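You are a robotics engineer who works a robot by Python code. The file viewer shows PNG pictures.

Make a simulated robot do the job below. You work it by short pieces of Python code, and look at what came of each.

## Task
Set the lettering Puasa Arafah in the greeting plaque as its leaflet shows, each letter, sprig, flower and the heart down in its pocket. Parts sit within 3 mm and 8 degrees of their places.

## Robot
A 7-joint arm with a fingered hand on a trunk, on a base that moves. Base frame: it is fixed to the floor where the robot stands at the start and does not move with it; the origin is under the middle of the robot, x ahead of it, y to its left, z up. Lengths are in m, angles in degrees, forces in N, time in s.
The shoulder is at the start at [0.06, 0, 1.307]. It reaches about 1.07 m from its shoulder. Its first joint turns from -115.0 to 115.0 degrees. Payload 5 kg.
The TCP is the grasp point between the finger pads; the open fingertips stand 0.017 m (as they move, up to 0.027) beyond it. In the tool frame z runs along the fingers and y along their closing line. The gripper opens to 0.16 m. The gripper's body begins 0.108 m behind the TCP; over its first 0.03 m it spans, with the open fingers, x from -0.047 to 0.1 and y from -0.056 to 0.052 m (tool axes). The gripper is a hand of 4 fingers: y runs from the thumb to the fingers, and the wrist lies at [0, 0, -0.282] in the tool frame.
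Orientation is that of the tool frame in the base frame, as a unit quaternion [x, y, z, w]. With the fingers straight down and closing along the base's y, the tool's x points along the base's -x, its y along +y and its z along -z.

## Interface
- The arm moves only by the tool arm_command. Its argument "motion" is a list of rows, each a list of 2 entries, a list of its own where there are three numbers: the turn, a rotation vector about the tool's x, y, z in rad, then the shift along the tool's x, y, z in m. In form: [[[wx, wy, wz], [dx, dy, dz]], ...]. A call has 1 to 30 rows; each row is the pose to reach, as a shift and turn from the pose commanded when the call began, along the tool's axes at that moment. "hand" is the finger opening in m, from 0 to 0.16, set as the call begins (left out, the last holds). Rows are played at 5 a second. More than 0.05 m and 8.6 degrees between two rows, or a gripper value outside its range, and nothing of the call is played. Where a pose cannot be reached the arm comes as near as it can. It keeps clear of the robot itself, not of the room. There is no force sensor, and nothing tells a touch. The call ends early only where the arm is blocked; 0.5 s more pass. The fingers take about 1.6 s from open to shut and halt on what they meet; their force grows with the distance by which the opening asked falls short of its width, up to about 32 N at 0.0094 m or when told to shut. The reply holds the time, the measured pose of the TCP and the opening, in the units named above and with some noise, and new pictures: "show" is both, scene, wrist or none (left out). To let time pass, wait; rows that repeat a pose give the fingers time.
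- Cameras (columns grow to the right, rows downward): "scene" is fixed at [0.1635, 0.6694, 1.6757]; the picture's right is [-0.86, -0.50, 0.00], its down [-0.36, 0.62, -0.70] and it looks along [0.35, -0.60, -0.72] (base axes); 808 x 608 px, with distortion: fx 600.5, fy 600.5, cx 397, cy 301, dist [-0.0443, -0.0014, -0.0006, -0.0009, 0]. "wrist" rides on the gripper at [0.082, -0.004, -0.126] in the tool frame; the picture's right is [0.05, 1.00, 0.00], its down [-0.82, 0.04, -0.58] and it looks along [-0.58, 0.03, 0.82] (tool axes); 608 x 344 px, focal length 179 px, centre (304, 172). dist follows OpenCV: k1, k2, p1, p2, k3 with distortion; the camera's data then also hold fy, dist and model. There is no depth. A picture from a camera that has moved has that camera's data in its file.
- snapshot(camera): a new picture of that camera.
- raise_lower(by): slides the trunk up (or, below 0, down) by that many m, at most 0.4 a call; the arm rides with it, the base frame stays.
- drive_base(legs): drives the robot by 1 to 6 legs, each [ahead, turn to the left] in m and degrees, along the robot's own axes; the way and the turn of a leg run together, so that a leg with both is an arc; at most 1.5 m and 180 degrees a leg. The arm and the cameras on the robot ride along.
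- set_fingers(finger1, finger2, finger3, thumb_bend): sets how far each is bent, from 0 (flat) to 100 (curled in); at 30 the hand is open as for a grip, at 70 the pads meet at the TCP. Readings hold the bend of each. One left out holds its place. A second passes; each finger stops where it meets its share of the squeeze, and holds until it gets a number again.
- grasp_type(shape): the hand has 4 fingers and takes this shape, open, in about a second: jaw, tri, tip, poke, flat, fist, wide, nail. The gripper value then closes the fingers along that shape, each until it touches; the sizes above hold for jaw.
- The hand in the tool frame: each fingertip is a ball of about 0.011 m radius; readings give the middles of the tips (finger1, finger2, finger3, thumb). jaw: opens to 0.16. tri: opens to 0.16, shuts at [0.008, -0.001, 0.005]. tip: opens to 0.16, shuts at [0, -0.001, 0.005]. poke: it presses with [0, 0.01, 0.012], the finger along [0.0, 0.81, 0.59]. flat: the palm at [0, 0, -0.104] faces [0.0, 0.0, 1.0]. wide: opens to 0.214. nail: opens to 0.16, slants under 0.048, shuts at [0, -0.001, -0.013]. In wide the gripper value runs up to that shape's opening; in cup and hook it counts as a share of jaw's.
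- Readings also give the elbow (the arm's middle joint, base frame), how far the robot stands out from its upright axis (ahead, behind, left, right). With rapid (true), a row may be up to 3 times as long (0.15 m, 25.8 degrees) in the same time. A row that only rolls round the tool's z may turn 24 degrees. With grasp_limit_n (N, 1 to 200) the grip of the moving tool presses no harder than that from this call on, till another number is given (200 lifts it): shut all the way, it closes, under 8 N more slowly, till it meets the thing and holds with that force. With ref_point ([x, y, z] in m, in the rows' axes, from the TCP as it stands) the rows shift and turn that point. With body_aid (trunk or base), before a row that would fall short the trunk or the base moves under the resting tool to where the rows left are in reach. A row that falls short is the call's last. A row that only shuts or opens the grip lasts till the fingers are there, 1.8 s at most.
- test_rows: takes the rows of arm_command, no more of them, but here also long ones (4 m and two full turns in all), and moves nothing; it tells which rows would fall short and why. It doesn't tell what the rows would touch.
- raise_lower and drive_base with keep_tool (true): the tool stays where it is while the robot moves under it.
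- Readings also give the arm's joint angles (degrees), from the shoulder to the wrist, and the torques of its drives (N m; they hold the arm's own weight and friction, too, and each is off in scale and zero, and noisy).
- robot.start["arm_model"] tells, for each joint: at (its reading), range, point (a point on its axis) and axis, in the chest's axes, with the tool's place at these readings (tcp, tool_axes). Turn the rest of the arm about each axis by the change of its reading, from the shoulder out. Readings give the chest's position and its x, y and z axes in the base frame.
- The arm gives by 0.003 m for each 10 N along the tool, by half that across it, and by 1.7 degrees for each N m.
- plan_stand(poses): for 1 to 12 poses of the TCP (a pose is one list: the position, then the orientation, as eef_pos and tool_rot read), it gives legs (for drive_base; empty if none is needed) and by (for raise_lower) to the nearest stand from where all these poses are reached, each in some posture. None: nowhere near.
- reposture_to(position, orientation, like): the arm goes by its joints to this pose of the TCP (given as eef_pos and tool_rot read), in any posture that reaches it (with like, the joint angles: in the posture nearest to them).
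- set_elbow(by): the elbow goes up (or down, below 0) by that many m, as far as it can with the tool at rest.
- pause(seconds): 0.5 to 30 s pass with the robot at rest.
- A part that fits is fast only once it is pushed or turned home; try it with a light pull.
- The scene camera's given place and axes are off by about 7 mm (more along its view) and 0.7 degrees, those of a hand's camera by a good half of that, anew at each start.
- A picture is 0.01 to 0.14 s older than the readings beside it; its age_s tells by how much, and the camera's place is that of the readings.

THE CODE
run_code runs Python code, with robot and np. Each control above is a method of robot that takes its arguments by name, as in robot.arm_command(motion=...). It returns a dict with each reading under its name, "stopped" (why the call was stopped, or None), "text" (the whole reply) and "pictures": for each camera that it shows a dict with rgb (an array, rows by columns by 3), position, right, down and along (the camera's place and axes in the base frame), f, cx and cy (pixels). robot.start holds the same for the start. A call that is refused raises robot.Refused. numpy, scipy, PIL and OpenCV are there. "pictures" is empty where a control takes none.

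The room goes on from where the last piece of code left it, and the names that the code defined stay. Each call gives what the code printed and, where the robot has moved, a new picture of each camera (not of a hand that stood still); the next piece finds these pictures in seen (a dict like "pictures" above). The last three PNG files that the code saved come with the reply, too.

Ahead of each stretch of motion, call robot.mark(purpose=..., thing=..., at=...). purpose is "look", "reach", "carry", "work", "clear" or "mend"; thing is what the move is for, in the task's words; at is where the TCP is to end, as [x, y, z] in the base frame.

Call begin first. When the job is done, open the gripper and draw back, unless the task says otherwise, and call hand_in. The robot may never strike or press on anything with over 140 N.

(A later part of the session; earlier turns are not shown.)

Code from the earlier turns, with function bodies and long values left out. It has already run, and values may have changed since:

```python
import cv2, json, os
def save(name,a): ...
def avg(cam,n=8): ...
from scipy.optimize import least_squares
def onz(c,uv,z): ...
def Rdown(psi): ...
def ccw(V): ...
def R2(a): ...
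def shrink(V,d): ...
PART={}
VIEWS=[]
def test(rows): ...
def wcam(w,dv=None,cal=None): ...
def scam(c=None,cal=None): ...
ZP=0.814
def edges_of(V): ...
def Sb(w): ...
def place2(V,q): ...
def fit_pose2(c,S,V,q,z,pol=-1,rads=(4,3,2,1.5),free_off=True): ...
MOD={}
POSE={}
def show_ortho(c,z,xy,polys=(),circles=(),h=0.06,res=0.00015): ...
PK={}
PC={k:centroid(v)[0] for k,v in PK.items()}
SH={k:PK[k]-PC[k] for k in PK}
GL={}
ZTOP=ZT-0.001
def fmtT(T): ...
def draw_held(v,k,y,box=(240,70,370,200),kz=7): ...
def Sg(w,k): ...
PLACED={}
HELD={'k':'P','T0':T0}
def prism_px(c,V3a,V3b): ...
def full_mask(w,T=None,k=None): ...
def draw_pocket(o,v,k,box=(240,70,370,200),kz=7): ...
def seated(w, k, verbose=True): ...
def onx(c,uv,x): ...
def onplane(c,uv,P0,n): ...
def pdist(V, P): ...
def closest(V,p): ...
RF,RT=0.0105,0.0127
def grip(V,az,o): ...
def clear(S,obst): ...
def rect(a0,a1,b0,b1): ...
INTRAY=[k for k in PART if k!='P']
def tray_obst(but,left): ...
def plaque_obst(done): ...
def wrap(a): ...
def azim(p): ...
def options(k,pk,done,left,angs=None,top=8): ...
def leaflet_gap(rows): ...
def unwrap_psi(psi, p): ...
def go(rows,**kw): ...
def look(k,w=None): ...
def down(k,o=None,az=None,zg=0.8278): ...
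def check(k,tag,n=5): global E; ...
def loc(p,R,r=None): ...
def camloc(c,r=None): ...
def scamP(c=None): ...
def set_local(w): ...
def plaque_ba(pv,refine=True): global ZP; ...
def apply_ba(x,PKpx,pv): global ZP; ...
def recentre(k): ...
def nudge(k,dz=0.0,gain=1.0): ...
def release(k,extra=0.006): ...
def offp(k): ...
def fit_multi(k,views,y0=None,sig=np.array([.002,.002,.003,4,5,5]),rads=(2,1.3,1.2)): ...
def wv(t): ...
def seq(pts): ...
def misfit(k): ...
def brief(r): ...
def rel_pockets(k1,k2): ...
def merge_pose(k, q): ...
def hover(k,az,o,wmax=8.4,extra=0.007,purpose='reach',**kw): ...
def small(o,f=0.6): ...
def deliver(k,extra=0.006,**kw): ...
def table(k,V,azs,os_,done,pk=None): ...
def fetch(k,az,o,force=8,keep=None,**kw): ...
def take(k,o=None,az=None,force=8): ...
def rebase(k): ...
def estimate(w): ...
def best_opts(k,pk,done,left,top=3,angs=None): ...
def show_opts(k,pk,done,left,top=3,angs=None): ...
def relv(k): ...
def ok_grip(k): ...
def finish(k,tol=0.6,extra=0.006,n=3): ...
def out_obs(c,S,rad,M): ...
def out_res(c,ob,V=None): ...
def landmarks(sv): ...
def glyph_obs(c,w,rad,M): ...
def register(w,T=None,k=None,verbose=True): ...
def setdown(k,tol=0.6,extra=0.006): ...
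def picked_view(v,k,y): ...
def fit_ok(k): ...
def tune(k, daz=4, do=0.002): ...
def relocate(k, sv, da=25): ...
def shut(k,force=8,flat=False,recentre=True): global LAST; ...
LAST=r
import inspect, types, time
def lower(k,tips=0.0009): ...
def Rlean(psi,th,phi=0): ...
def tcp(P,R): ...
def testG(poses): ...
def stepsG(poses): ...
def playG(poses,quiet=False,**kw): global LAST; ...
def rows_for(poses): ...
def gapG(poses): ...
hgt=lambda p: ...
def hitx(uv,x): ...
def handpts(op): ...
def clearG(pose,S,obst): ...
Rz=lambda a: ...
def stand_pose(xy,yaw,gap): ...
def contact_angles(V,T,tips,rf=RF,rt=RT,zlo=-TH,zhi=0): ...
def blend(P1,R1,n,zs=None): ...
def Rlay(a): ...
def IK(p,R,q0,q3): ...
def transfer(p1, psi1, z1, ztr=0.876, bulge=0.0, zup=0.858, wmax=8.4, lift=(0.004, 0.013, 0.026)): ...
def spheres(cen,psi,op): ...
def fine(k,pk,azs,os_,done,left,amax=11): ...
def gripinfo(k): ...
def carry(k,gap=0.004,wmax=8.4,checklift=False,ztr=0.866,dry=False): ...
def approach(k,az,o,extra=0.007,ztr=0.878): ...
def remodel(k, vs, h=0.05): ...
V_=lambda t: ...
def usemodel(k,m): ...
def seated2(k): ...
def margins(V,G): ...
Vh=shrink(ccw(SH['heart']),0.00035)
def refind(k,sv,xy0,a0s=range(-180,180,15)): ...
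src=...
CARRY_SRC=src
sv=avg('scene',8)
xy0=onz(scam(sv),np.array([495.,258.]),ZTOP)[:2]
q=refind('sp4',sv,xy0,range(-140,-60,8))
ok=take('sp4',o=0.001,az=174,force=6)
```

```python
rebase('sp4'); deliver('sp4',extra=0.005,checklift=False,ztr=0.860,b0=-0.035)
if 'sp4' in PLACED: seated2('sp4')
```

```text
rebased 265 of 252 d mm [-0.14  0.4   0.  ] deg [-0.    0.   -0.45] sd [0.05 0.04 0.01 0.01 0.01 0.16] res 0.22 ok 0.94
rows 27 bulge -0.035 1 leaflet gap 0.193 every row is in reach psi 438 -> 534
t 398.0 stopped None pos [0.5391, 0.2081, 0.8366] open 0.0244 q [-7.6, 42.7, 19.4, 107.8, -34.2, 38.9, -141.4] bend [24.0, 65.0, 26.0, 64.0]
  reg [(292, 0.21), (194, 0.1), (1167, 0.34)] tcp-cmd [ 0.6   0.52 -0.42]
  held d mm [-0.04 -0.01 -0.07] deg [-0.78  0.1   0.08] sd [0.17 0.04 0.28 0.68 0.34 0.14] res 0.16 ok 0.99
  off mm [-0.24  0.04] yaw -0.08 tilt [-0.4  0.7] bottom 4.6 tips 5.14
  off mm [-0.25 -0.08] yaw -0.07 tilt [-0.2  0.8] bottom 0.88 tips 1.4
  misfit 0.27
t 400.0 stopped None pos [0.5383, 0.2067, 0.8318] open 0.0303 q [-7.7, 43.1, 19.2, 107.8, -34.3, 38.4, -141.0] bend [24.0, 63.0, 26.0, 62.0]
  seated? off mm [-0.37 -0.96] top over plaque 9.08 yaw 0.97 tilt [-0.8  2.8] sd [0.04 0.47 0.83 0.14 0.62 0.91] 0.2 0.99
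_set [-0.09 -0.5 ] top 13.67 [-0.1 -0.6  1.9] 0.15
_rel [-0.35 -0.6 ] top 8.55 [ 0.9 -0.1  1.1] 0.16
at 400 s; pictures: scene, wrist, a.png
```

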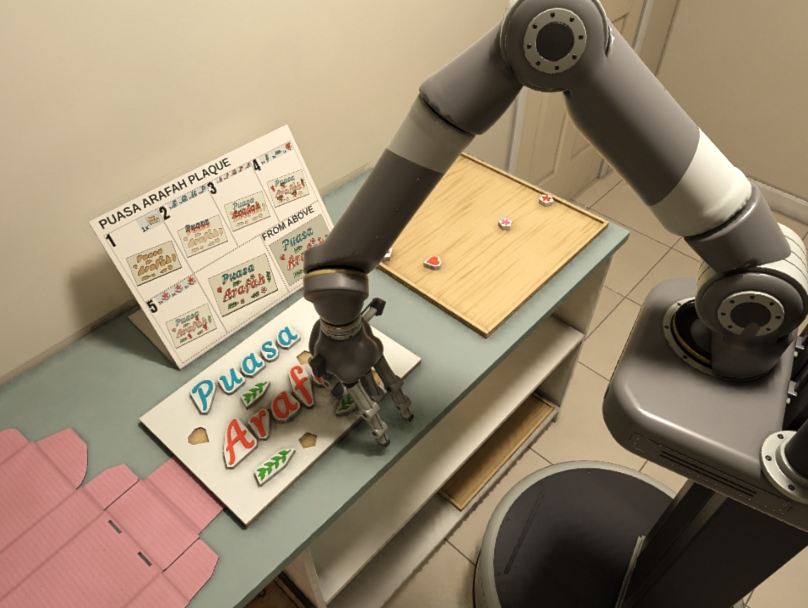

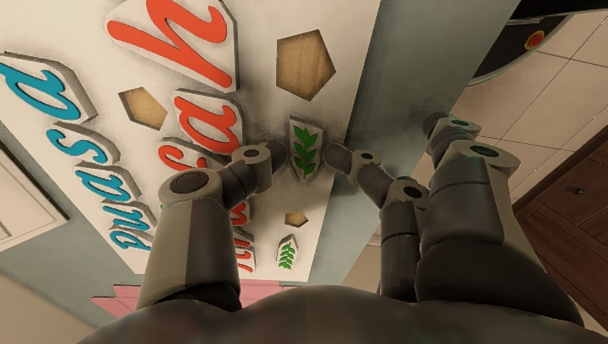

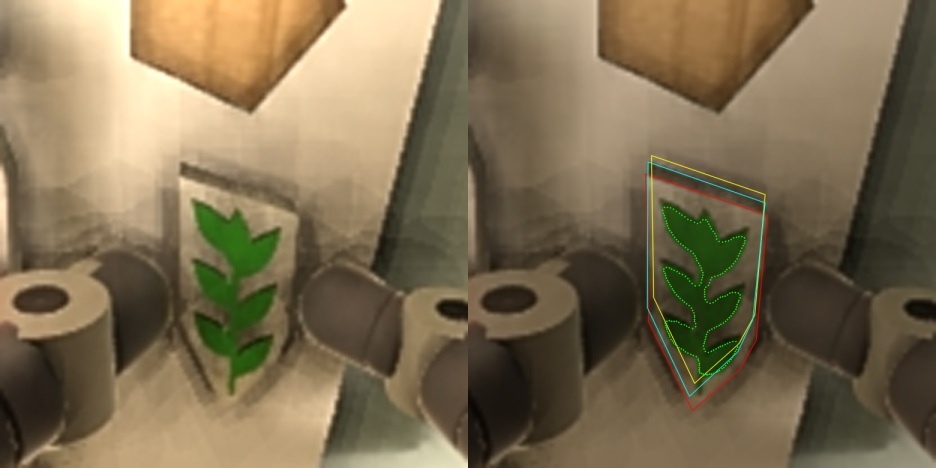

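```python
PLACED['sp4']=np.r_[PC['sp4']+[-0.0003,-0.0005],ZP+0.008,0.9,0,0]
fine('heart','heart',(94.5,),(-0.002,-0.001),list(PLACED),INTRAY,amax=7)
w=fetch('heart',94.5,-0.0015,extra=0.008,ztr=0.876,purpose='mend')
sv=avg('scene',4); fit_multi('sp4',[relv('sp4'),(scamP(sv),sv,None)]); landmarks(sv)
def centre_on_glyph(k,V):
    # put the known outline on the glyph so that the white margin is even
    P,N=GL[k]; t_,n_,L_=edges_of(ccw(V)); h=(ccw(V)@n_.T).max(0)
    def rf(u): return (h-((P@R2(u[2]).T+u[:2])@n_.T).max(0)-u[3])*1e3
    so=least_squares(lambda u:np.r_[rf(u),u[:2]*300,u[2]/3],[0,0,0,0.0035],x_scale=[1e-3,1e-3,1,1e-3]); u=so.x
    print('  margins',(rf(np.r_[0,0,0,0.])).round(1),'-> shift mm',(u[:2]*1e3).round(2),'turn',round(u[2],2),'rest',rf(u).round(1)); return u
u=centre_on_glyph('heart',Vh)
```

```text
heart heart az 94.5 o-2 ang  1 w32 m4/3 psi 309>94 40rim 3P 50 50
heart heart az 94.5 o-1 ang  1 w32 m3/2 psi 309>94 39rim 3P 50 50
rows 36 leaflet gap 0.086 every row is in reach psi 534 -> 310
t 408.1 stopped None pos [0.5827, -0.1762, 0.8721] open 0.042 q [-5.8, 44.6, -31.9, 102.3, 20.1, 49.9, -6.6] bend [2.0, 60.0, 2.0, 59.0]
heart pose [   0.5834   -0.1758 -143.6709] vs scene mm [ 0.9 -0.9] clearance 0.44 res 0.21 0.09 n 7
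  normals [  47.   98.  133. -123.  -86.  -36.    4.] len [ 9.9 11.2 24.3 26.  10.5  9.2 17.5]
  grip ang 5.1 skew 1.1 w 31.2 m [5.3 3.4] open 40.6 clear (np.float64(0.0401127567461832), 'rim') spare (0.05, '')
sp4 off mm [-0.34 -0.2 ] top 7.75 yaw 0.93 tilt [0.  2.4] sd [0.04 0.07 0.11 0.16 0.34 0.95] [250, 251]
  margins [3.2 3.6 3.3 4.  3.3 3.1 3.3] -> shift mm [ 0.21 -0.1 ] turn 0.38 rest [-0.1  0.1 -0.3  0.4 -0.2 -0.1  0.1]
at 408 s; pictures: scene, wrist, a.png
```

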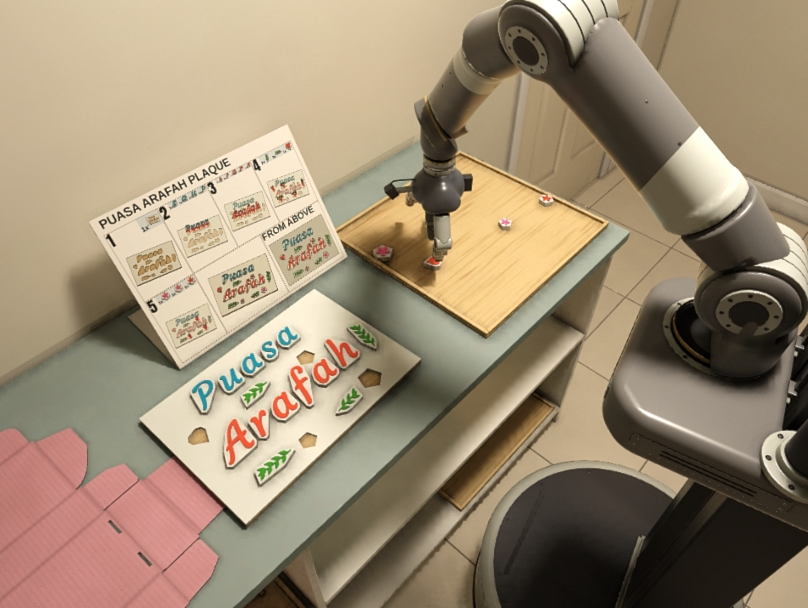

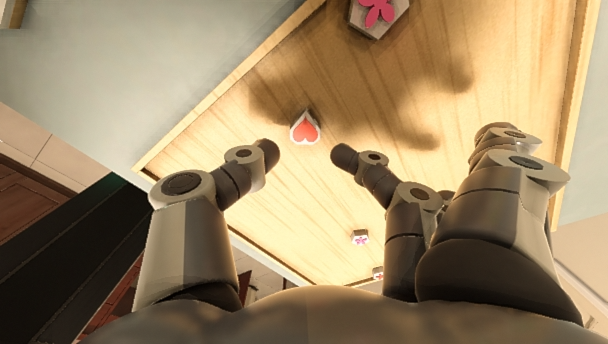

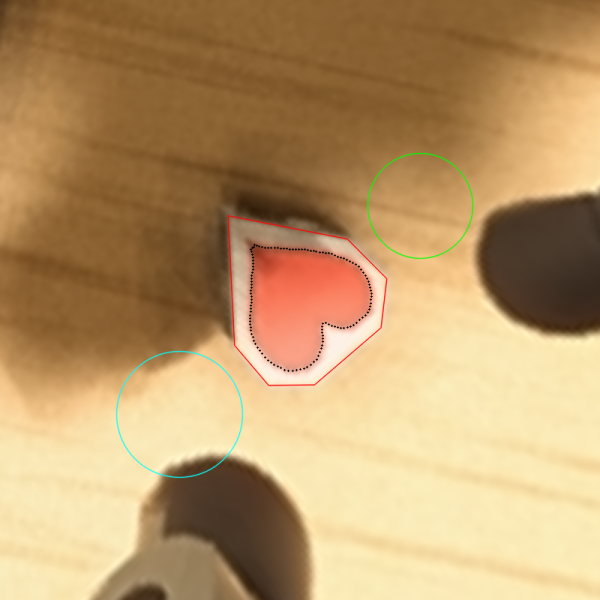

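```python
MOD['heart']=Vh
ok=take('heart',o=-0.002,az=95,force=6); print(ok, LAST['eef_pos'],LAST['bend'])
if ok: gripinfo('heart')
```

```text
grip ang 0.5 w 32.5 m [3.8 3.5]
t 409.5 stopped None pos [0.5823, -0.1784, 0.8264] open 0.0419 q [-4.1, 49.3, -29.7, 101.5, 24.8, 45.6, -9.5] bend [2.0, 60.0, 2.0, 59.0]
  at grip in tool mm [ 1.68 -0.65  5.53] yaw 175.55 tilt(x,y) [-0.06 -0.07] moved mm [-0.57  0.   -0.02] 0.57 res 0.15 1.0
  pinch now: ang 1.4 skew 0.5 m [3.7 2.9], off-centre -0.7 mm
t 410.2 stopped None pos [0.5819, -0.1783, 0.8265] open 0.0313 q [-4.1, 49.3, -29.7, 101.6, 24.8, 45.5, -9.5] bend [2.0, 63.0, 2.0, 62.0]
  shut: width 32.5 reads 0.0313 tips [0.0003, 0.0257, 0.0062] [0.0005, -0.0281, 0.0041] 
   d mm [ 0.36 -0.08 -0.02] deg [ 0.11  1.45 -0.14] sd [0.17 0.06 0.29 0.7  1.39 0.44] res 0.21 ok 1.00
True [0.5819, -0.1783, 0.8265] [2.0, 63.0, 2.0, 62.0]
d mm [ 0.56 -0.1  -0.37] deg [ 0.24  1.49 -0.12] sd [0.68 0.08 1.23 0.95 1.39 0.46] res 0.22 ok 1.00 
 ang  2.7 dz -1.0 pen  0.9 m  4.0 | ang  3.5 dz  1.0 pen  1.0 m  2.9
at 410 s; pictures: scene, wrist, b.png
```

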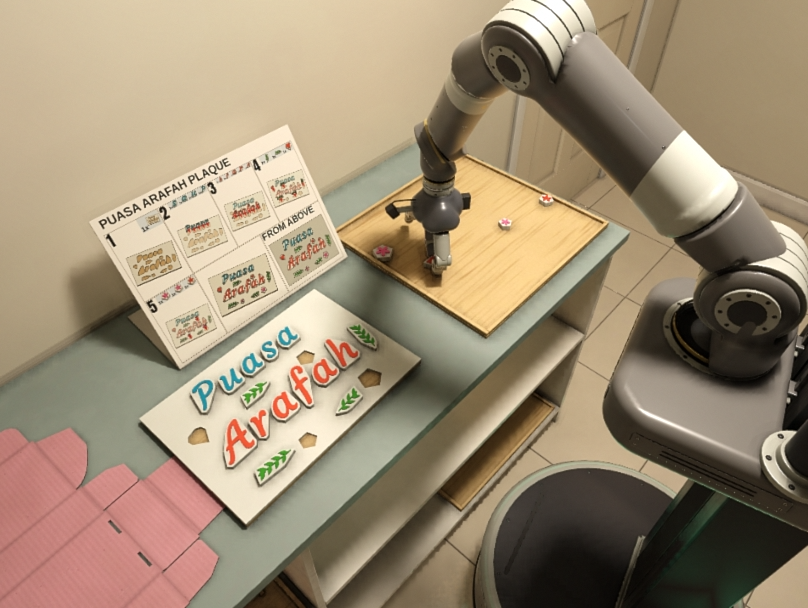

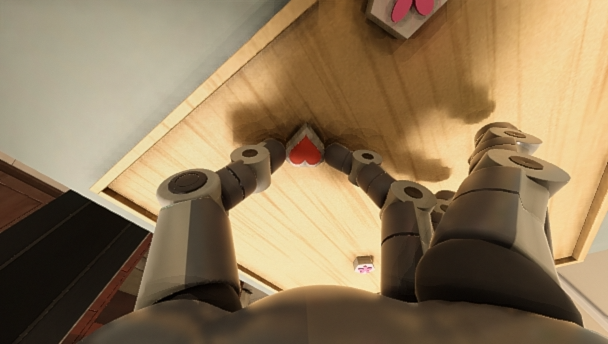

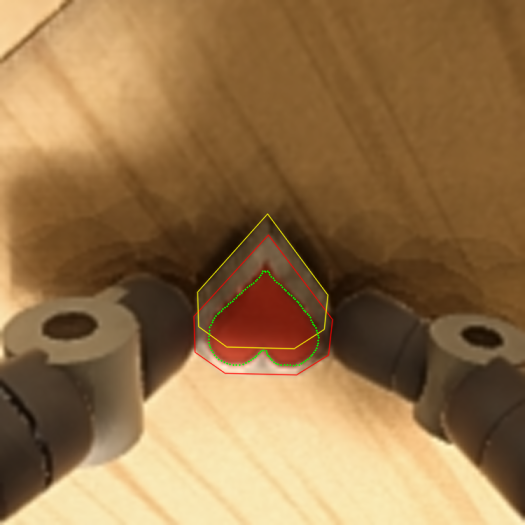

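```python
rebase('heart'); deliver('heart',extra=0.005,checklift=False,ztr=0.860)
if 'heart' in PLACED: seated2('heart')
```

```text
rebased 134 of 129 d mm [ 0.34 -0.08 -0.  ] deg [ 0.    0.   -0.11] sd [0.06 0.05 0.01 0.01 0.01 0.41] res 0.21 ok 1.00
rows 34 bulge 0.0 1 leaflet gap 0.054 every row is in reach psi 311 -> 454
  lifted, opening 0.0294 [24.0, 63.0, 25.0, 62.0]
   d mm [ 0.04 -0.19 -0.23] deg [-0.96  2.22 -0.51] sd [0.68 0.07 1.23 0.92 1.36 0.5 ] res 0.20 ok 1.00 ang  2.5 dz -0.6 pen  2.4 m  4.3 | ang  8.4 dz  1.7 pen  2.3 m  3.1
t 417.9 stopped None pos [0.715, 0.39, 0.8375] open 0.0294 q [-30.5, 74.6, 0.7, 37.6, -23.4, 80.1, -86.0] bend [27.0, 63.0, 26.0, 62.0]
  reg [(12, 0.43), (121, 0.15), (936, 0.39)] tcp-cmd [-0.45 -0.17 -1.81]
  held d mm [-0.21 -0.06  0.07] deg [-0.27 -2.05  0.35] sd [0.17 0.05 0.29 0.7  1.28 0.41] res 0.17 ok 1.00
  off mm [-0.54 -0.57] yaw -0.53 tilt [ 0.2 -1.9] bottom 4.17 tips 4.83
  off mm [0.35 0.11] yaw -0.08 tilt [ 0.3 -2.3] bottom 0.57 tips 1.24
  misfit 0.36
t 419.8 stopped None pos [0.7167, 0.3904, 0.8343] open 0.0367 q [-30.5, 75.3, 0.8, 36.8, -23.6, 80.3, -86.6] bend [27.0, 62.0, 26.0, 61.0]
  seated? off mm [0.81 0.27] top over plaque 6.96 yaw -1.54 tilt [ 0.5 -0.8] sd [0.69 0.12 1.29 0.41 0.98 1.36] 0.2 1.0
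_set [1.18 0.24] top 10.2 [-0.1  0.6 -3. ] 0.15
_rel [1.17 0.33] top 6.31 [-1.5  1.3 -2.2] 0.11
at 420 s; pictures: scene, wrist, a.png
```

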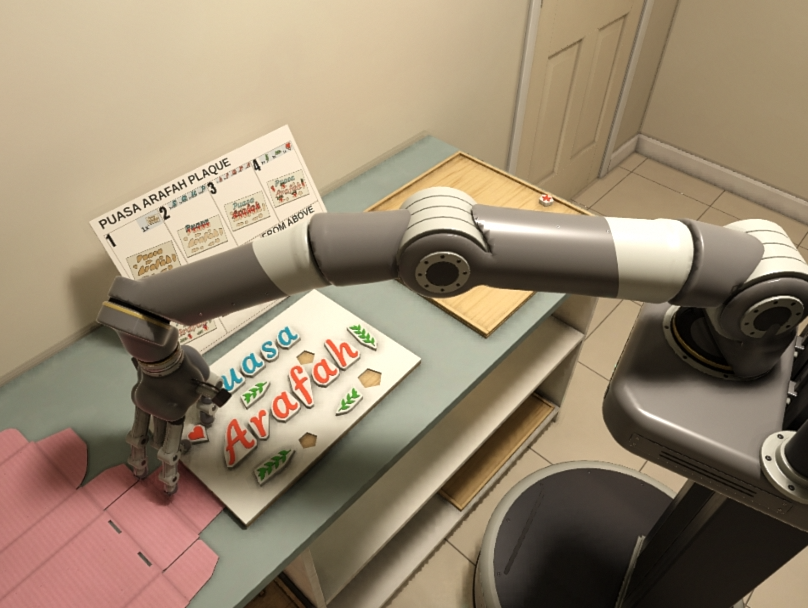

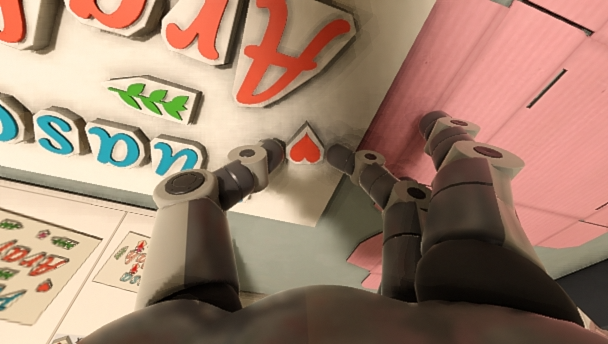

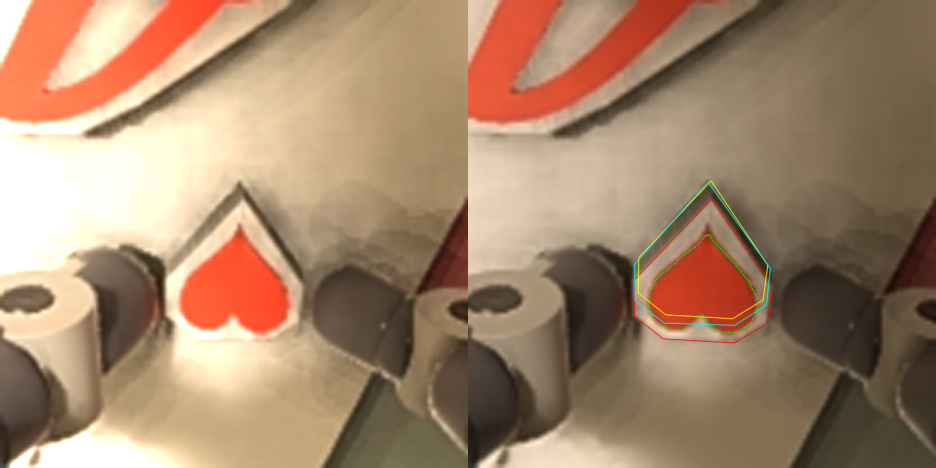

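```python
PLACED['heart']=np.r_[PC['heart']+[0.0003,0.0002],ZP+0.008,-1.3,0,0]
ims=[]
for k,tags in (('flr',('sp4_hover','a4_hover')),('fls',('heart_hover','sp2_lost'))):
    for t in tags:
        v=V_(t) if t!='a4_hover' else [x for x in VIEWS if x['tag']==t][0]
        best=None
        for da in range(-36,36,9):
            try: qq,of_,e_,f_=fit_pose2(wcam(v),Sb(v),shrink(SH[k],0.0004),PART[k]+[0,0,da],ZTOP,rads=(3,2,1.5,1.5))
            except Exception: continue
            if best is None or e_/f_**3<best[0]: best=(e_/f_**3,qq,of_,e_,f_)
        print(k,t,best and (best[1].round(4),round(best[2]*1e3,2),round(best[3],2),round(best[4],2)))
        if best: ims.append(show_ortho(wcam(v),ZTOP,PART[k][:2],[(place2(SH[k],best[1]),(0,0,255))],h=0.03,res=0.0002)[:299,:299])
save('a.png',np.hstack(ims))
def flower_opts(k,left):
    V=shrink(ccw(SH[k]),0.0003); t_,n_,L_=edges_of(V); q=POSE.get(k,PART[k]); to=tray_obst(k,left); po=plaque_obst(list(PLACED))
    for typ,add in (('finger on side',0),('finger on corner',180)):
        print(k,typ)
        for a in np.sort((np.degrees(np.arctan2(n_[:,1],n_[:,0]))+add)%360):
            g=grip(V,a,0); S1,s1=spheres(q[:2]+R2(q[2])@g['cen'],a+q[2],g['w']+0.007); S2,s2=spheres(PC[k]+g['cen'],a,g['w']+0.004)
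            f_=lambda *cs:' '.join('%.0f%s'%(c[0]*1e3,c[1]) for c in cs)
            print('   az %.0f ang %.0f w %.0f  pick psi %.0f: %s   | place psi %.0f: %s'%(a,g['ang'],g['w']*1e3,(a+q[2])%360,f_(clear(S1,to),clear(s1,to)),a,f_(clear(S2,po),clear(s2,po))))
for k in ('flb','fls','flr'): flower_opts(k,INTRAY)
```

```text
flr sp4_hover (array([   0.4569,   -0.5046, -134.5868]), np.float64(0.39), np.float64(0.18), np.float64(0.97))
flr a4_hover (array([   0.4567,   -0.5053, -136.4156]), np.float64(0.39), np.float64(0.18), np.float64(0.6))
fls heart_hover (array([ 0.5049, -0.3722, -9.8004]), np.float64(0.5), np.float64(0.34), np.float64(0.99))
numpy/_core/fromnumeric.py:3860: RuntimeWarning: Mean of empty slice.
  return _methods._mean(a, axis=axis, dtype=dtype,
numpy/_core/_methods.py:144: RuntimeWarning: invalid value encountered in scalar divide
  ret = ret.dtype.type(ret / rcount)
fls sp2_lost (array([ 0.6018, -0.3835,  0.1985]), np.float64(0.03), np.float64(0.17), np.float64(0.15))
flb finger on side
   az 62 ang 2 w 41  pick psi 198: -5rim 38rim   | place psi 62: -5sp4 -3f
   az 135 ang 3 w 41  pick psi 272: -1rim 50   | place psi 135: 1h 36sp4
   az 206 ang 1 w 41  pick psi 342: 6rim 0rim   | place psi 206: 3h 50
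   az 278 ang 3 w 41  pick psi 54: -5rim 43rim   | place psi 278: -7sp4 6sp2
   az 350 ang 1 w 40  pick psi 127: -5rim 8rim   | place psi 350: 1h -0h
flb finger on corner
   az 26 ang 1 w 41  pick psi 162: 8rim 5rim   | place psi 26: 4a4 -3f
   az 98 ang 3 w 41  pick psi 234: -5rim 50   | place psi 98: -6sp4 5sp4
   az 170 ang 1 w 40  pick psi 307: -5rim 20rim   | place psi 170: -0h 50
   az 242 ang 2 w 41  pick psi 18: -5rim 0rim   | place psi 242: -7sp4 50
   az 315 ang 4 w 41  pick psi 92: -2rim 50   | place psi 315: 3h 2sp2
fls finger on side
   az 63 ang 1 w 29  pick psi 55: 50 50   | place psi 63: -5sp3 -3A
   az 135 ang 0 w 28  pick psi 127: 50 50   | place psi 135: 14sp3 49sp3
   az 206 ang 1 w 29  pick psi 198: 50 47rim   | place psi 206: 10sp3 41sp4
   az 280 ang 3 w 28  pick psi 272: 50 9flr   | place psi 280: -2sp3 -3sp4
   az 350 ang 1 w 28  pick psi 342: 50 50   | place psi 350: 10a3 -3a3
fls finger on corner
   az 26 ang 1 w 29  pick psi 18: 50 50   | place psi 26: 11sp3 -3A
   az 100 ang 3 w 28  pick psi 92: 50 50   | place psi 100: -0sp3 -1sp3
   az 170 ang 1 w 28  pick psi 162: 50 42rim   | place psi 170: 12a3 50
   az 243 ang 1 w 29  pick psi 235: 50 6flr   | place psi 243: -6sp3 -3sp4
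   az 315 ang 0 w 28  pick psi 307: 50 50   | place psi 315: 13sp3 -3a4
flr finger on side
   az 62 ang 1 w 32  pick psi 286: -5rim 36rim   | place psi 62: -3h -3a1
   az 135 ang 1 w 32  pick psi 359: 5rim 6rim   | place psi 135: -3f -3a3
   az 206 ang 0 w 32  pick psi 70: -4rim 23fls   | place psi 206: -4a4 -1sp2
   az 278 ang 1 w 32  pick psi 142: -2rim 27rim   | place psi 278: -8f 6sp2
   az 350 ang 2 w 32  pick psi 214: -5rim 14rim   | place psi 350: -8a4 13s
flr finger on corner
   az 26 ang 0 w 32  pick psi 250: -5rim 50   | place psi 26: -6a4 -3a1
   az 98 ang 1 w 32  pick psi 322: -0rim 1rim   | place psi 98: -8f -3a3
   az 170 ang 2 w 32  pick psi 34: -5rim 28fls   | place psi 170: -8a4 3sp4
   az 242 ang 2 w 32  pick psi 106: -5rim 29fls   | place psi 242: -1h -3sp2
   az 315 ang 1 w 32  pick psi 179: 7rim 11rim   | place psi 315: -5f 17a2
at 420 s; pictures: a.png
```

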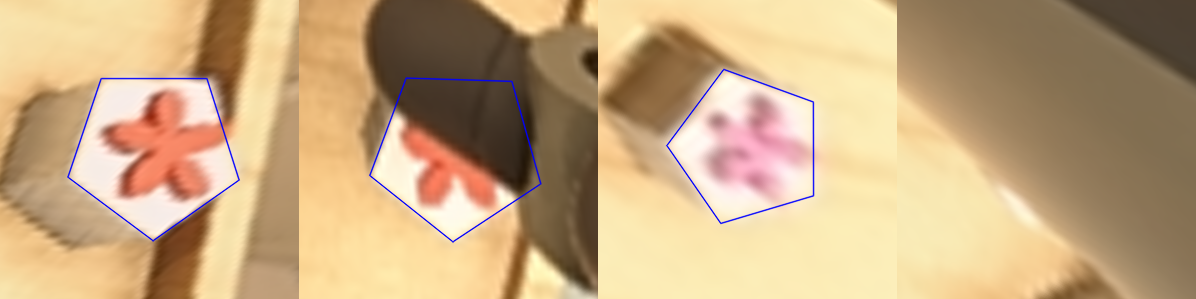

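```python
PART['flr']=np.array([0.4569,-0.5046,-134.6]); PART['fls']=np.array([0.5047,-0.3723,-9.8])
def po2():
    out=[]
    for k in PLACED:
        out.append((k,shrink(ccw(PK[k]),0.0003),0.008))
        y=PLACED[k]; P=GL[k][0]@R2(y[3]).T+y[:2]; out.append((k+'*',ccw(P[cv2.convexHull(P.astype(np.float32),returnPoints=False).ravel()]),0.010))
    return out
PO=po2(); V=shrink(ccw(SH['flr']),0.0003); res_=[]
for az in list(range(50,76,2))+list(range(124,148,2))+list(range(196,256,2))+list(range(304,328,2)):
    for o_ in np.arange(-0.005,0.0051,0.001):
        g=grip(V,az,o_)
        if not g or g['ang']>10: continue
        S2,_=spheres(PC['flr']+g['cen'],az,g['w']+0.002); d=np.array([np.cos(np.radians(az)),np.sin(np.radians(az))]); e=np.array([-d[1],d[0]])
        sp=np.array([np.r_[PC['flr']+g['cen']+d*0.105+e*s*0.03,RF+0.0065,RF] for s in(1,-1)])
        res_.append((az,o_,g['ang'],clear(S2[0::2],PO),clear(S2[1::2],PO),clear(sp,PO)))
res_.sort(key=lambda r:-min(r[3][0],r[4][0])-0.3*min(0,r[5][0]))
for r in res_[:25]: print('az',r[0],'o %.0f ang %.0f'%(r[1]*1e3,r[2]),' '.join('%.1f%s'%(c[0]*1e3,c[1]) for c in r[3:]))
```

```text
az 212 o 3 ang 10 1.8a4 4.7a2 -3.5sp2*
az 214 o 2 ang 10 1.8a4 6.6a2 -3.5sp2*
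az 224 o 4 ang 7 1.6h 7.9s -3.5sp2*
az 222 o 5 ang 6 1.6h 7.2s -3.5sp2*
az 238 o 0 ang 6 0.7h 2.0f -1.0sp2
az 238 o 1 ang 6 0.6h 2.9f -1.1sp2
az 224 o 5 ang 3 1.3h 7.5s -3.5sp2*
az 238 o 2 ang 8 0.6h 3.8f -1.5sp2*
az 236 o 2 ang 9 0.6h 4.7f -1.6sp2*
az 236 o 0 ang 10 0.9h 2.9f -2.7sp2*
az 236 o 1 ang 7 0.8h 3.8f -2.2sp2*
az 226 o 5 ang 7 1.0h 7.9s -3.5sp2*
az 212 o 2 ang 8 1.0a4 5.6a2 -3.5sp2*
az 240 o 0 ang 2 0.7h 1.1f -2.6sp2*
az 234 o 1 ang 9 0.9h 4.7f -3.5sp2*
az 214 o 1 ang 8 0.9a4 7.1s -3.5sp2*
az 240 o 1 ang 5 0.6h 2.0f -2.8sp2*
az 242 o 1 ang 8 0.6h 1.1f -3.5sp2*
az 240 o -1 ang 10 0.7h 0.2f -2.3sp2*
az 242 o 0 ang 1 0.6h 0.2f -3.4sp2*
az 210 o 2 ang 7 0.2a4 4.6a2 -3.3sp2*
az 212 o 1 ang 6 0.1a4 6.6a2 -3.5sp2*
az 208 o 2 ang 9 -0.6a4 3.6a2 -2.3sp2*
az 210 o 1 ang 5 -0.7a4 5.5a2 -3.1sp2*
az 242 o -1 ang 6 0.6h -0.7f -3.4sp2*
at 420 s; pictures: none, as the robot has not moved
```

```python
w=approach('flb',206,0.0,extra=0.007)
Vf=shrink(ccw(SH['flb']),0.00035); u=centre_on_glyph('flb',Vf); print(margins(MOD['flb'],GL['flb'])[0].round(1))
fine('flb','flb',(204,206,208),(-0.001,0,0.001),list(PLACED),INTRAY,amax=7)
```

```text
rows 22 leaflet gap 0.001 every row is in reach psi 455 -> 342
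Traceback (most recent call last):
  File "code157", line 1, in <module>
    w=approach('flb',206,0.0,extra=0.007)
  File "code127", line 6, in approach
    w=fetch(k,az,o,extra=extra,ztr=ztr,bulge=bulge,skew=skew); print('fit ok',fit_ok(k))
  File "code57", line 3, in fetch
    w=hover(k,az,o,**kw); old=(GL.get(k),MOD.get(k))
  File "code53", line 8, in hover
    t=test(rows); g_=leaflet_gap(rows); print('rows',len(rows),'leaflet gap',round(g_,3),t,'psi',round(CMD['psi']),'->',round(psi)); assert t.startswith('every') and g_>0.008
                                                                                                                                            ^^^^^^^^^^^^^^^^^^^^^^^^^^^^^^^^^^
AssertionError
at 420 s; pictures: scene, wrist
```

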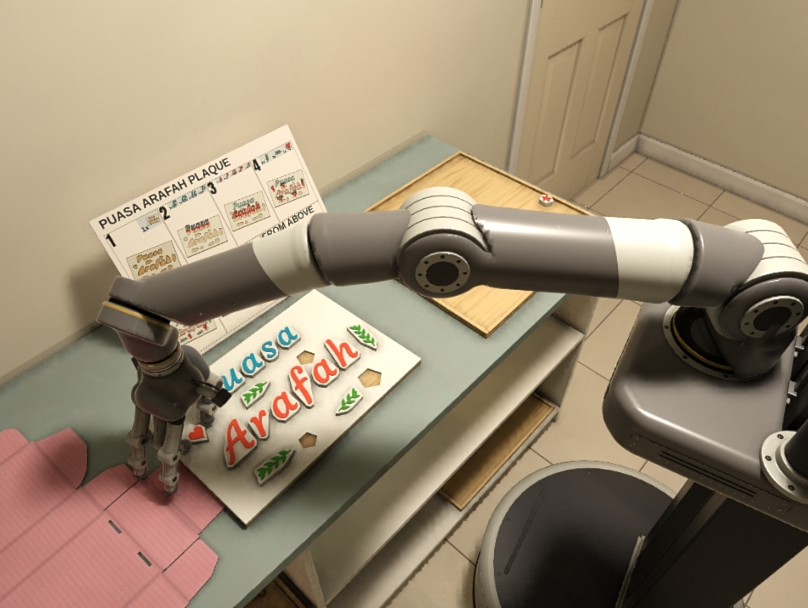

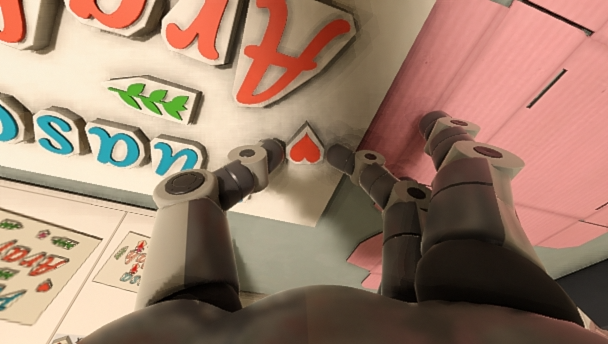

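```python
V=shrink(ccw(SH['flb']),0.0003); q=PART['flb']
for az,ps_ in ((206,342.2),(26,522.2)):
    g=grip(V,az,0); c1=q[:2]+R2(q[2])@g['cen']
    print(az,[round(leaflet_gap([[*c1,z,ps_]]),3) for z in (0.872,0.85,0.827)])
    for b_,sk in ((0,1),(0.06,1.4),(0.10,1.6),(0.12,2)):
        rows=transfer(c1,ps_,0.872,ztr=0.878,bulge=b_,skew=sk); print('  ',b_,sk,len(rows),round(leaflet_gap(rows),3),test(np.vstack([rows,[[*c1,0.827,ps_]]]))[:110])
PO=po2()
for az in list(range(20,34,2))+list(range(164,178,2))+list(range(200,212,2))+list(range(308,322,2)):
    for o_ in (-0.002,0,0.002):
        g=grip(V,az,o_)
        if not g or g['ang']>6: continue
        S2,sp=spheres(PC['flb']+g['cen'],az,g['w']+0.004); print(az,o_,round(g['ang']),' '.join('%.1f%s'%(c[0]*1e3,c[1]) for c in (clear(S2[0::2],PO),clear(S2[1::2],PO),clear(sp,PO))))
```

```text
206 [np.float64(0.015), np.float64(0.016), np.float64(0.014)]
   0 1 22 -0.011 every row is in reach
   0.06 1.4 22 0.001 every row is in reach
   0.1 1.6 22 0.002 every row is in reach
   0.12 2 22 0.006 every row is in reach
26 [np.float64(0.056), np.float64(0.049), np.float64(0.044)]
   0 1 20 0.045 every row is in reach
   0.06 1.4 20 0.056 every row is in reach
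   0.1 1.6 20 0.056 every row is in reach
   0.12 2 20 0.056 every row is in reach
22 0.002 5 5.2h 44.4sp4 -4.0f*
24 0 6 4.8h 46.5sp4 -4.0f*
26 0 1 5.3a4 47.2sp4 -4.0f*
28 0 4 5.3a4 48.0sp4 -4.0f*
166 0.002 6 32.2sp4 0.1h 50.0
170 0 2 32.5sp4 0.3h 50.0
172 0 3 33.7sp4 0.3h 50.0
202 -0.002 5 44.9sp4 3.6h 50.0
204 0 5 46.9sp4 3.1h 50.0
206 0 1 47.6sp4 4.0h 50.0
208 0 3 48.3sp4 4.9h 50.0
312 0 4 5.1h 8.9sp4 3.8sp2
314 0 2 4.1h 10.0sp4 4.3sp2
316 0 5 3.2h 11.0sp4 2.0sp2
318 -0.002 4 3.6h 14.0sp4 1.2sp2
320 -0.002 5 2.8h 15.1sp4 -0.7sp2
at 420 s; pictures: scene, wrist
```

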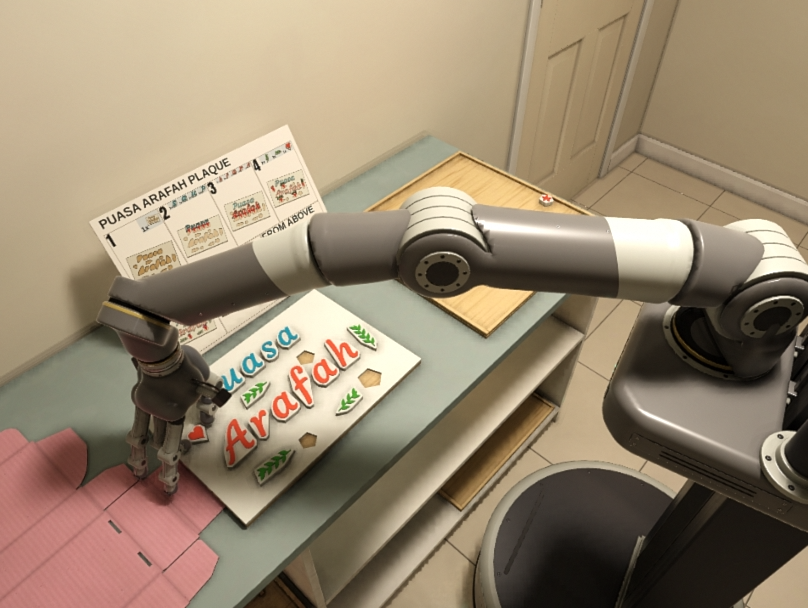

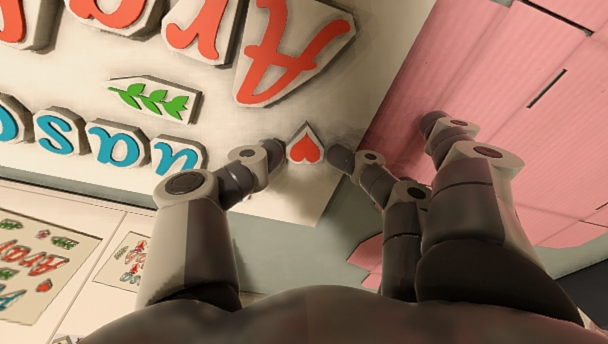

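```python
PART['flb'][2]=wrap(136.18+72)
w=approach('flb',314,0.0,extra=0.007)
Vf=shrink(ccw(SH['flb']),0.00035); u=centre_on_glyph('flb',Vf); print(margins(MOD['flb'],GL['flb'])[0].round(1))
fine('flb','flb',(312,314,316),(-0.001,0,0.001),list(PLACED),INTRAY,amax=7)
```

```text
rows 20 leaflet gap 0.045 every row is in reach psi 455 -> 522
t 424.7 stopped None pos [0.6883, -0.1469, 0.8707] open 0.0479 q [32.8, 54.8, 30.9, 80.8, -48.3, 62.0, -172.4] bend [2.0, 58.0, 2.0, 58.0]
flb pose [   0.691    -0.1475 -152.0912] vs scene mm [0.2 0.2] clearance 0.27 res 0.18 0.1 n 5
  normals [ -10.   63.  134. -153.  -82.] len [26.7 26.4 26.8 26.6 26.4]
  grip ang 0.6 skew 0.2 w 40.8 m [ 0.  13.2] open 47.8 clear (np.float64(0.007299716558092683), 'rim') spare (np.float64(0.0052986332966733895), 'rim')
fit ok True
heart off mm [0.45 0.21] top 7.65 yaw -1.48 tilt [ 0.3 -0.7] sd [0.18 0.05 0.32 0.44 0.99 1.27] [129, 129]
  margins [2.9 2.9 2.7 2.5 2.4] -> shift mm [ 0.   -0.28] turn 0.0 rest [ 0.1 -0.1  0.   0.1 -0.1]
[2.8 2.6 2.4 3.  3. ]
flb flb az 312 o+0 ang  5 w41 m0/12 psi 159>312 6rim 4h 8rim 3sp2
flb flb az 312 o+1 ang  3 w41 m0/11 psi 159>312 7rim 4h 7rim 4sp2
flb flb az 314 o+0 ang  1 w41 m0/13 psi 161>314 7rim 3h 5rim 3sp2
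flb flb az 314 o+1 ang  6 w41 m0/12 psi 161>314 8rim 3h 5rim 3sp2
flb flb az 316 o-1 ang  3 w41 m0/12 psi 163>316 8rim 3h 3rim 2sp2
flb flb az 316 o+0 ang  4 w41 m0/13 psi 163>316 9rim 2h 3rim 1sp2
at 425 s; pictures: scene, wrist, a.png
```

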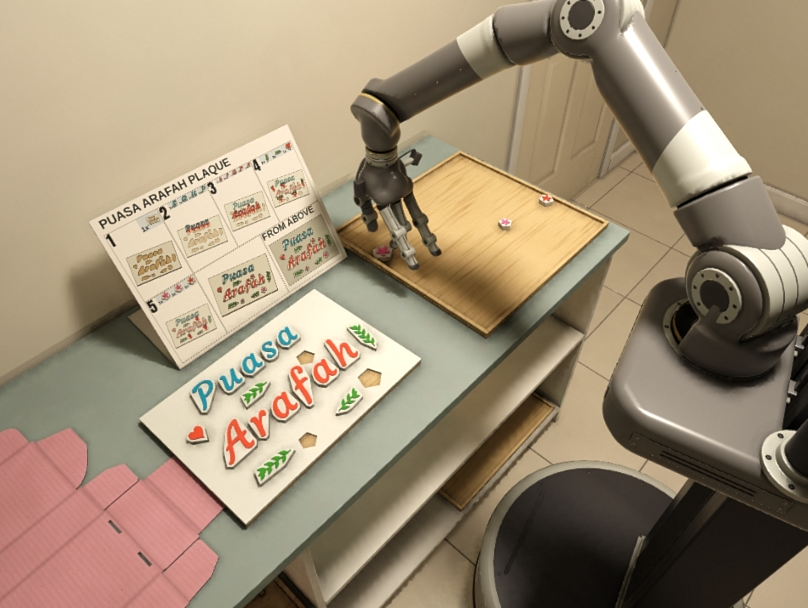

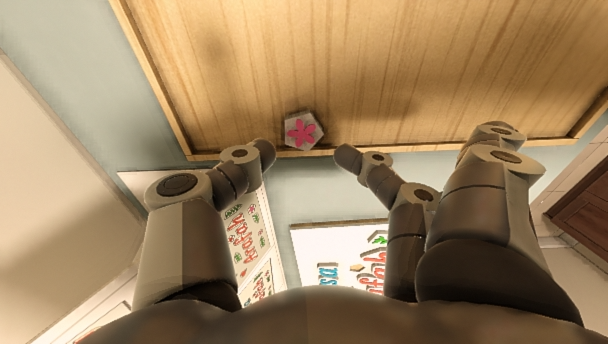

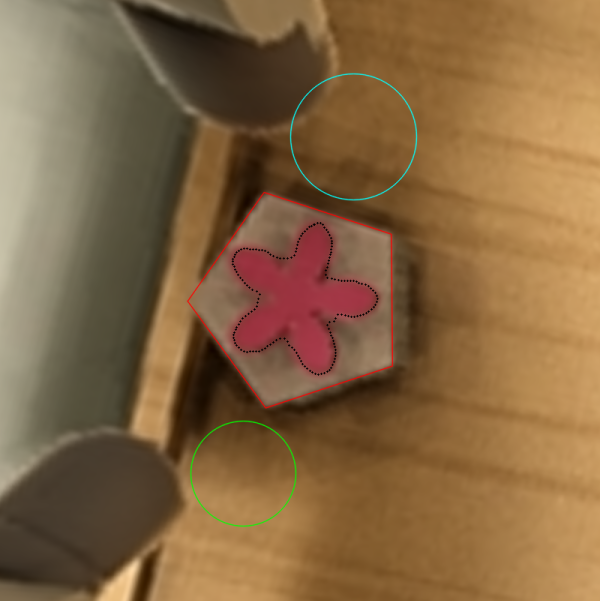

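```python
g=grip(ccw(MOD['flb']),313.3,0.0003); c1=POSE['flb'][:2]+R2(POSE['flb'][2])@g['cen']; ps_=unwrap_psi(313.3+POSE['flb'][2],c1)
tt=test([[*c1,z,ps_] for z in (0.863,0.85,0.84,0.832,0.8268)]); print(ps_,g['ang'],tt); assert tt.startswith('every')
down.__defaults__=(None,None,0.8272)
ok=take('flb',o=0.0003,az=313.3,force=6); print(ok, LAST['eef_pos'],LAST['bend'])
if ok: gripinfo('flb')
```

```text
521.2088432593439 0.6871496383131265 every row is in reach
  grip ang 0.7 w 40.8 m [ 0.  12.5]
t 426.2 stopped None pos [0.6885, -0.1471, 0.8262] open 0.0479 q [31.7, 58.8, 29.3, 80.2, -48.7, 58.0, -169.3] bend [2.0, 58.0, 2.0, 58.0]
  at grip in tool mm [ 0.27 -2.74  5.7 ] yaw -43.67 tilt(x,y) [-0.08 -0.02] moved mm [-0.27 -0.59 -0.11] -0.26 res 0.21 0.96
  pinch now: ang 3.3 skew 0.6 m [ 0.  13.3], off-centre -0.6 mm
t 427.5 stopped None pos [0.6886, -0.1472, 0.8261] open 0.0384 q [31.7, 58.8, 29.3, 80.1, -48.7, 58.0, -169.3] bend [12.0, 61.0, 11.0, 60.0]
  shut: width 40.8 reads 0.0384 tips [-0.0005, 0.0298, 0.0061] [-0.0001, -0.031, 0.0045] 
   d mm [-0.33  0.47  0.06] deg [-0.73  0.13 -0.45] sd [0.18 0.05 0.29 0.65 0.79 0.29] res 0.22 ok 0.95
True [0.6886, -0.1472, 0.8261] [12.0, 61.0, 11.0, 60.0]
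d mm [-0.81  0.49  0.88] deg [-1.37 -0.06 -0.62] sd [0.6  0.06 1.03 0.83 0.83 0.33] res 0.22 ok 0.94 
 ang  2.3 dz -0.2 pen  1.5 m  0.0 | ang 14.3 dz  2.8 pen  1.5 m 12.3
at 428 s; pictures: scene, wrist, b.png
```

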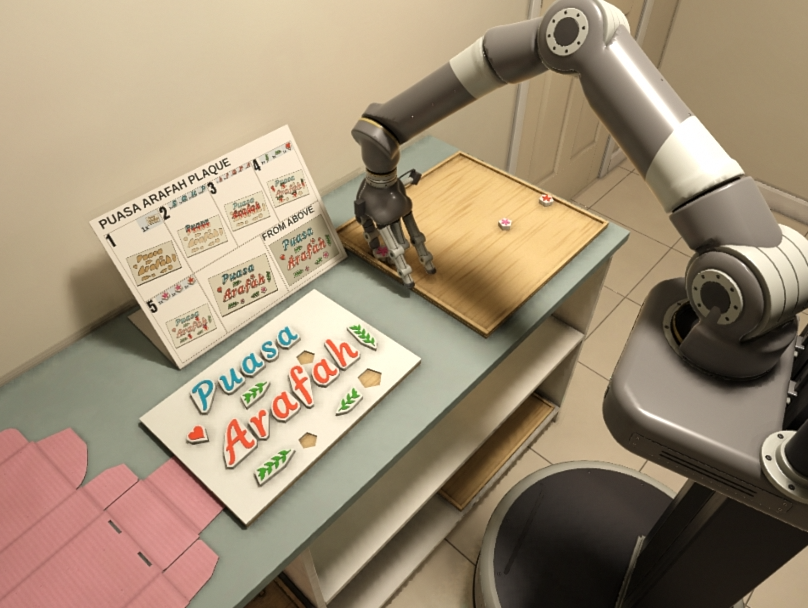

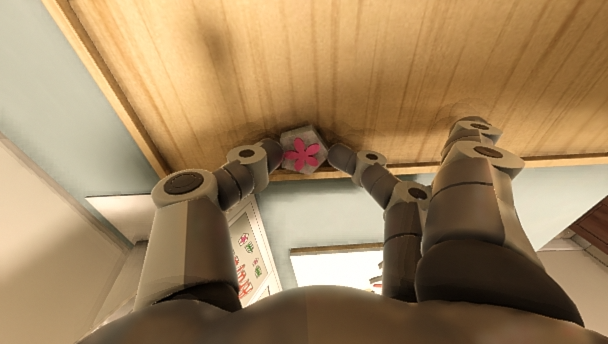

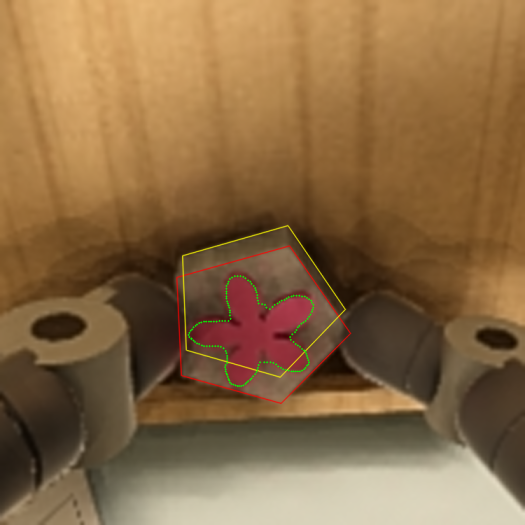

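```python
PO=po2(); t,R=HELD['T']
def spare_clear(k,psi,t,y,z,tips=0.0):
    p=np.r_[PC[k],0]-Rdown(psi)@t*[1,1,0]; S=[np.r_[(p+Rdown(psi)@[s*0.03,y,0])[:2],0.0185-z+tips,RF] for s in(1,-1)]
    return [clear(np.array([s]),PO) for s in S]
for y,z in ((0.096,0.004),(0.1025,0.001),(0.105,-0.0005)):
    print(y,spare_clear('flb',313.3,t,y,z))
```

```text
0.096 [(np.float64(0.0008404518050653589), 'h'), (np.float64(0.0007619060769420618), 'sp2')]
0.1025 [(np.float64(0.007164441861585274), 'sp2'), (np.float64(0.004911479209611753), 'sp2')]
0.105 [(np.float64(0.007149205021020439), 'sp2'), (np.float64(0.006732842870138903), 'sp2')]
at 428 s; pictures: none, as the robot has not moved
```

```python
src=CARRY_SRC.replace("b0=0.0):","b0=0.0,force=None):").replace("    w0=LAST['opening']\n","    w0=LAST['opening']; kw={} if force is None else dict(grasp_limit_n=force)\n").replace("r=play(rows[:i],quiet=True); rows=rows[i:]","r=play(rows[:i],quiet=True,**kw); rows=rows[i:]; kw={}").replace("r=play(rows); assert","r=play(rows,**kw); assert")
assert src.count('**kw')==2; exec(src); CARRY_SRC=src
rebase('flb'); deliver('flb',extra=0.005,ztr=0.860,force=4.5)
if 'flb' in PLACED: seated2('flb')
```

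```text
rebased 159 of 175 d mm [-0.3   0.48  0.  ] deg [-0.   -0.   -0.23] sd [0.05 0.05 0.01 0.01 0.01 0.24] res 0.22 ok 0.94
rows 39 bulge 0.0 1 leaflet gap 0.057 every row is in reach psi 521 -> 313
  lifted, opening 0.0371 [16.0, 61.0, 21.0, 61.0]
   d mm [-0.09  0.08  0.69] deg [-1.26  1.35 -0.33] sd [0.6  0.06 1.03 0.77 0.78 0.32] res 0.23 ok 0.97 ang  5.4 dz -0.4 pen  1.5 m  0.0 | ang 12.7 dz  2.6 pen  1.4 m 12.7
t 436.3 stopped None pos [0.5375, 0.1439, 0.8359] open 0.0374 q [-28.4, 39.8, -13.7, 112.1, 8.1, 34.9, 40.7] bend [16.0, 61.0, 21.0, 61.0]
  reg [(34, 0.09), (89, 0.14), (475, 0.42)] tcp-cmd [-0.11  0.71  0.03]
  held d mm [0.38 0.04 0.01] deg [-0.19 -0.13  0.16] sd [0.18 0.05 0.29 0.65 0.81 0.26] res 0.18 ok 0.93
  off mm [-0.48  0.26] yaw -0.24 tilt [-1.  -0.1] bottom 4.56 tips 5.29
  off mm [-0.24 -0.37] yaw 0.34 tilt [-0.7 -0.1] bottom 0.71 tips 1.41
  misfit 0.46
t 438.6 stopped None pos [0.5379, 0.1432, 0.8312] open 0.0465 q [-27.8, 40.3, -13.2, 112.0, 8.4, 34.3, 40.1] bend [16.0, 59.0, 19.0, 58.0]
  seated? off mm [-0.31 -0.23] top over plaque 7.2 yaw -0.9 tilt [-0.8  0.2] sd [0.38 0.41 0.99 0.26 0.73 0.73] 0.19 0.99
_set [-0.19 -0.15] top 12.87 [ 0.3 -0.6 -0.1] 0.17
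_rel [-0.14 -0.12] top 7.63 [-1.6  0.1  0.7] 0.17
at 439 s; pictures: scene, wrist, a.png
```

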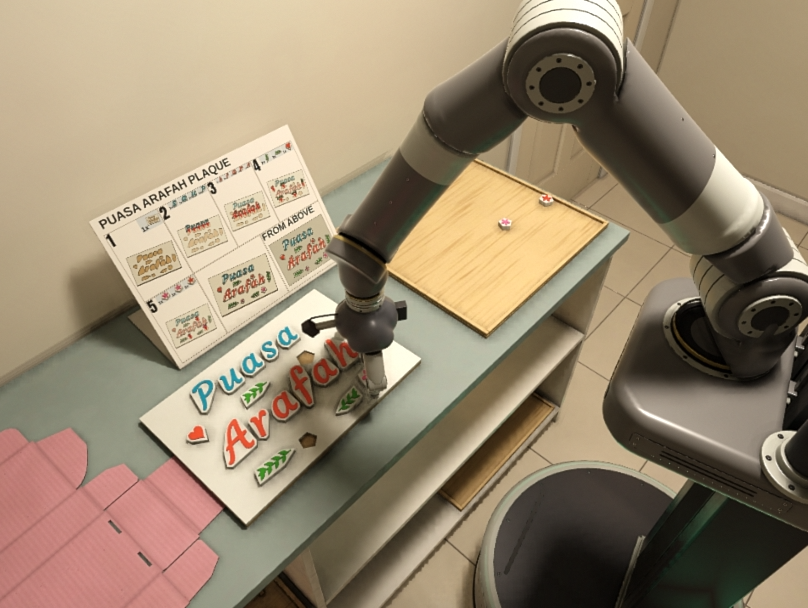

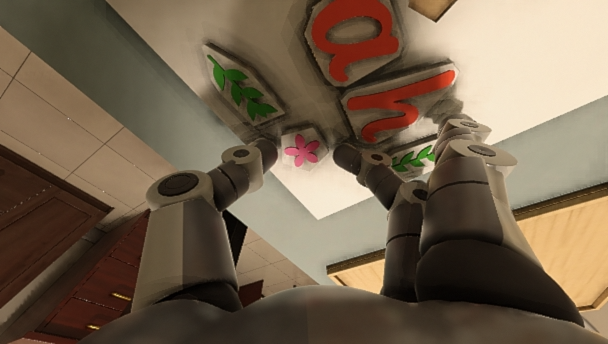

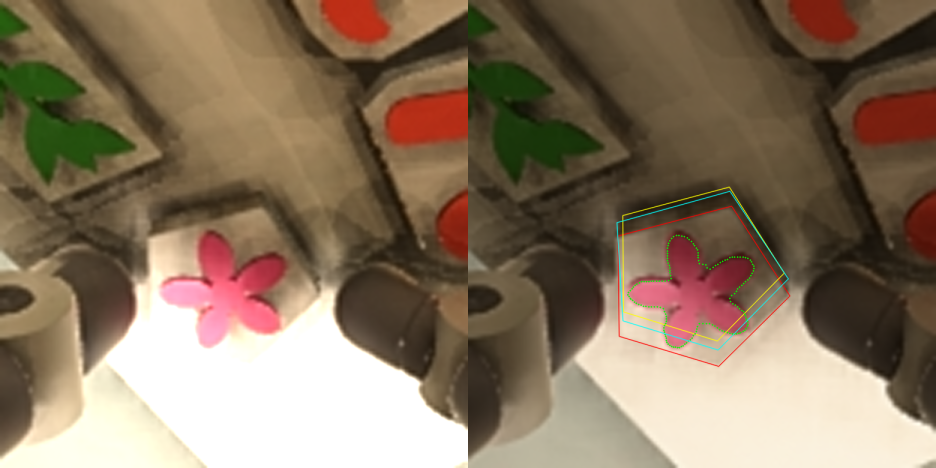

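```python
w=approach('fls',206.5,0.0,extra=0.007)
Vf=shrink(ccw(SH['fls']),0.00035); u=centre_on_glyph('fls',Vf); print(margins(MOD['fls'],GL['fls'])[0].round(1))
fine('fls','fls',(204,206,208),(-0.001,0,0.001),list(PLACED),INTRAY,amax=7)
```

```text
rows 22 leaflet gap 0.153 every row is in reach psi 314 -> 197
t 444.0 stopped None pos [0.5061, -0.3715, 0.8705] open 0.0353 q [9.4, 51.9, -42.5, 95.9, 28.0, 58.6, 77.1] bend [3.0, 61.0, 2.0, 61.0]
fls pose [  0.5054  -0.3733 -10.5638] vs scene mm [ 0.7 -1. ] clearance 0.64 res 0.27 0.16 n 5
  normals [  -9.   63.  137. -157.  -80.] len [18.  18.4 17.4 18.4 18.4]
  grip ang 4.8 skew 1.7 w 27.5 m [8.8 0. ] open 35.6 clear (0.05, '') spare (np.float64(0.04678926455391385), 'rim')
fit ok True
flb off mm [-0.06  0.06] top 7.84 yaw -1.16 tilt [-0.1  0.4] sd [0.07 0.09 0.17 0.27 0.68 0.74] [172, 174]
  margins [2.9 3.5 3.  2.6 2.4] -> shift mm [ 0.18 -0.45] turn 0.02 rest [-0.   0.1 -0.1  0.1 -0. ]
[2.8 2.4 2.3 2.4 3.2]
fls fls az 204 o-1 ang  1 w27 m8/0 psi 193>204 50 10sp3 46rim 45sp4
fls fls az 204 o+0 ang  6 w27 m9/0 psi 193>204 50 11sp3 46rim 44sp4
fls fls az 206 o-1 ang  3 w27 m8/0 psi 195>206 50 9sp3 46rim 42sp4
fls fls az 206 o+0 ang  4 w27 m9/0 psi 195>206 50 10sp3 47rim 41sp4
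fls fls az 208 o-1 ang  6 w27 m9/0 psi 197>208 50 8sp3 47rim 39sp4
fls fls az 208 o+0 ang  6 w28 m8/0 psi 197>208 50 9sp3 47rim 38sp4
at 444 s; pictures: scene, wrist, a.png
```

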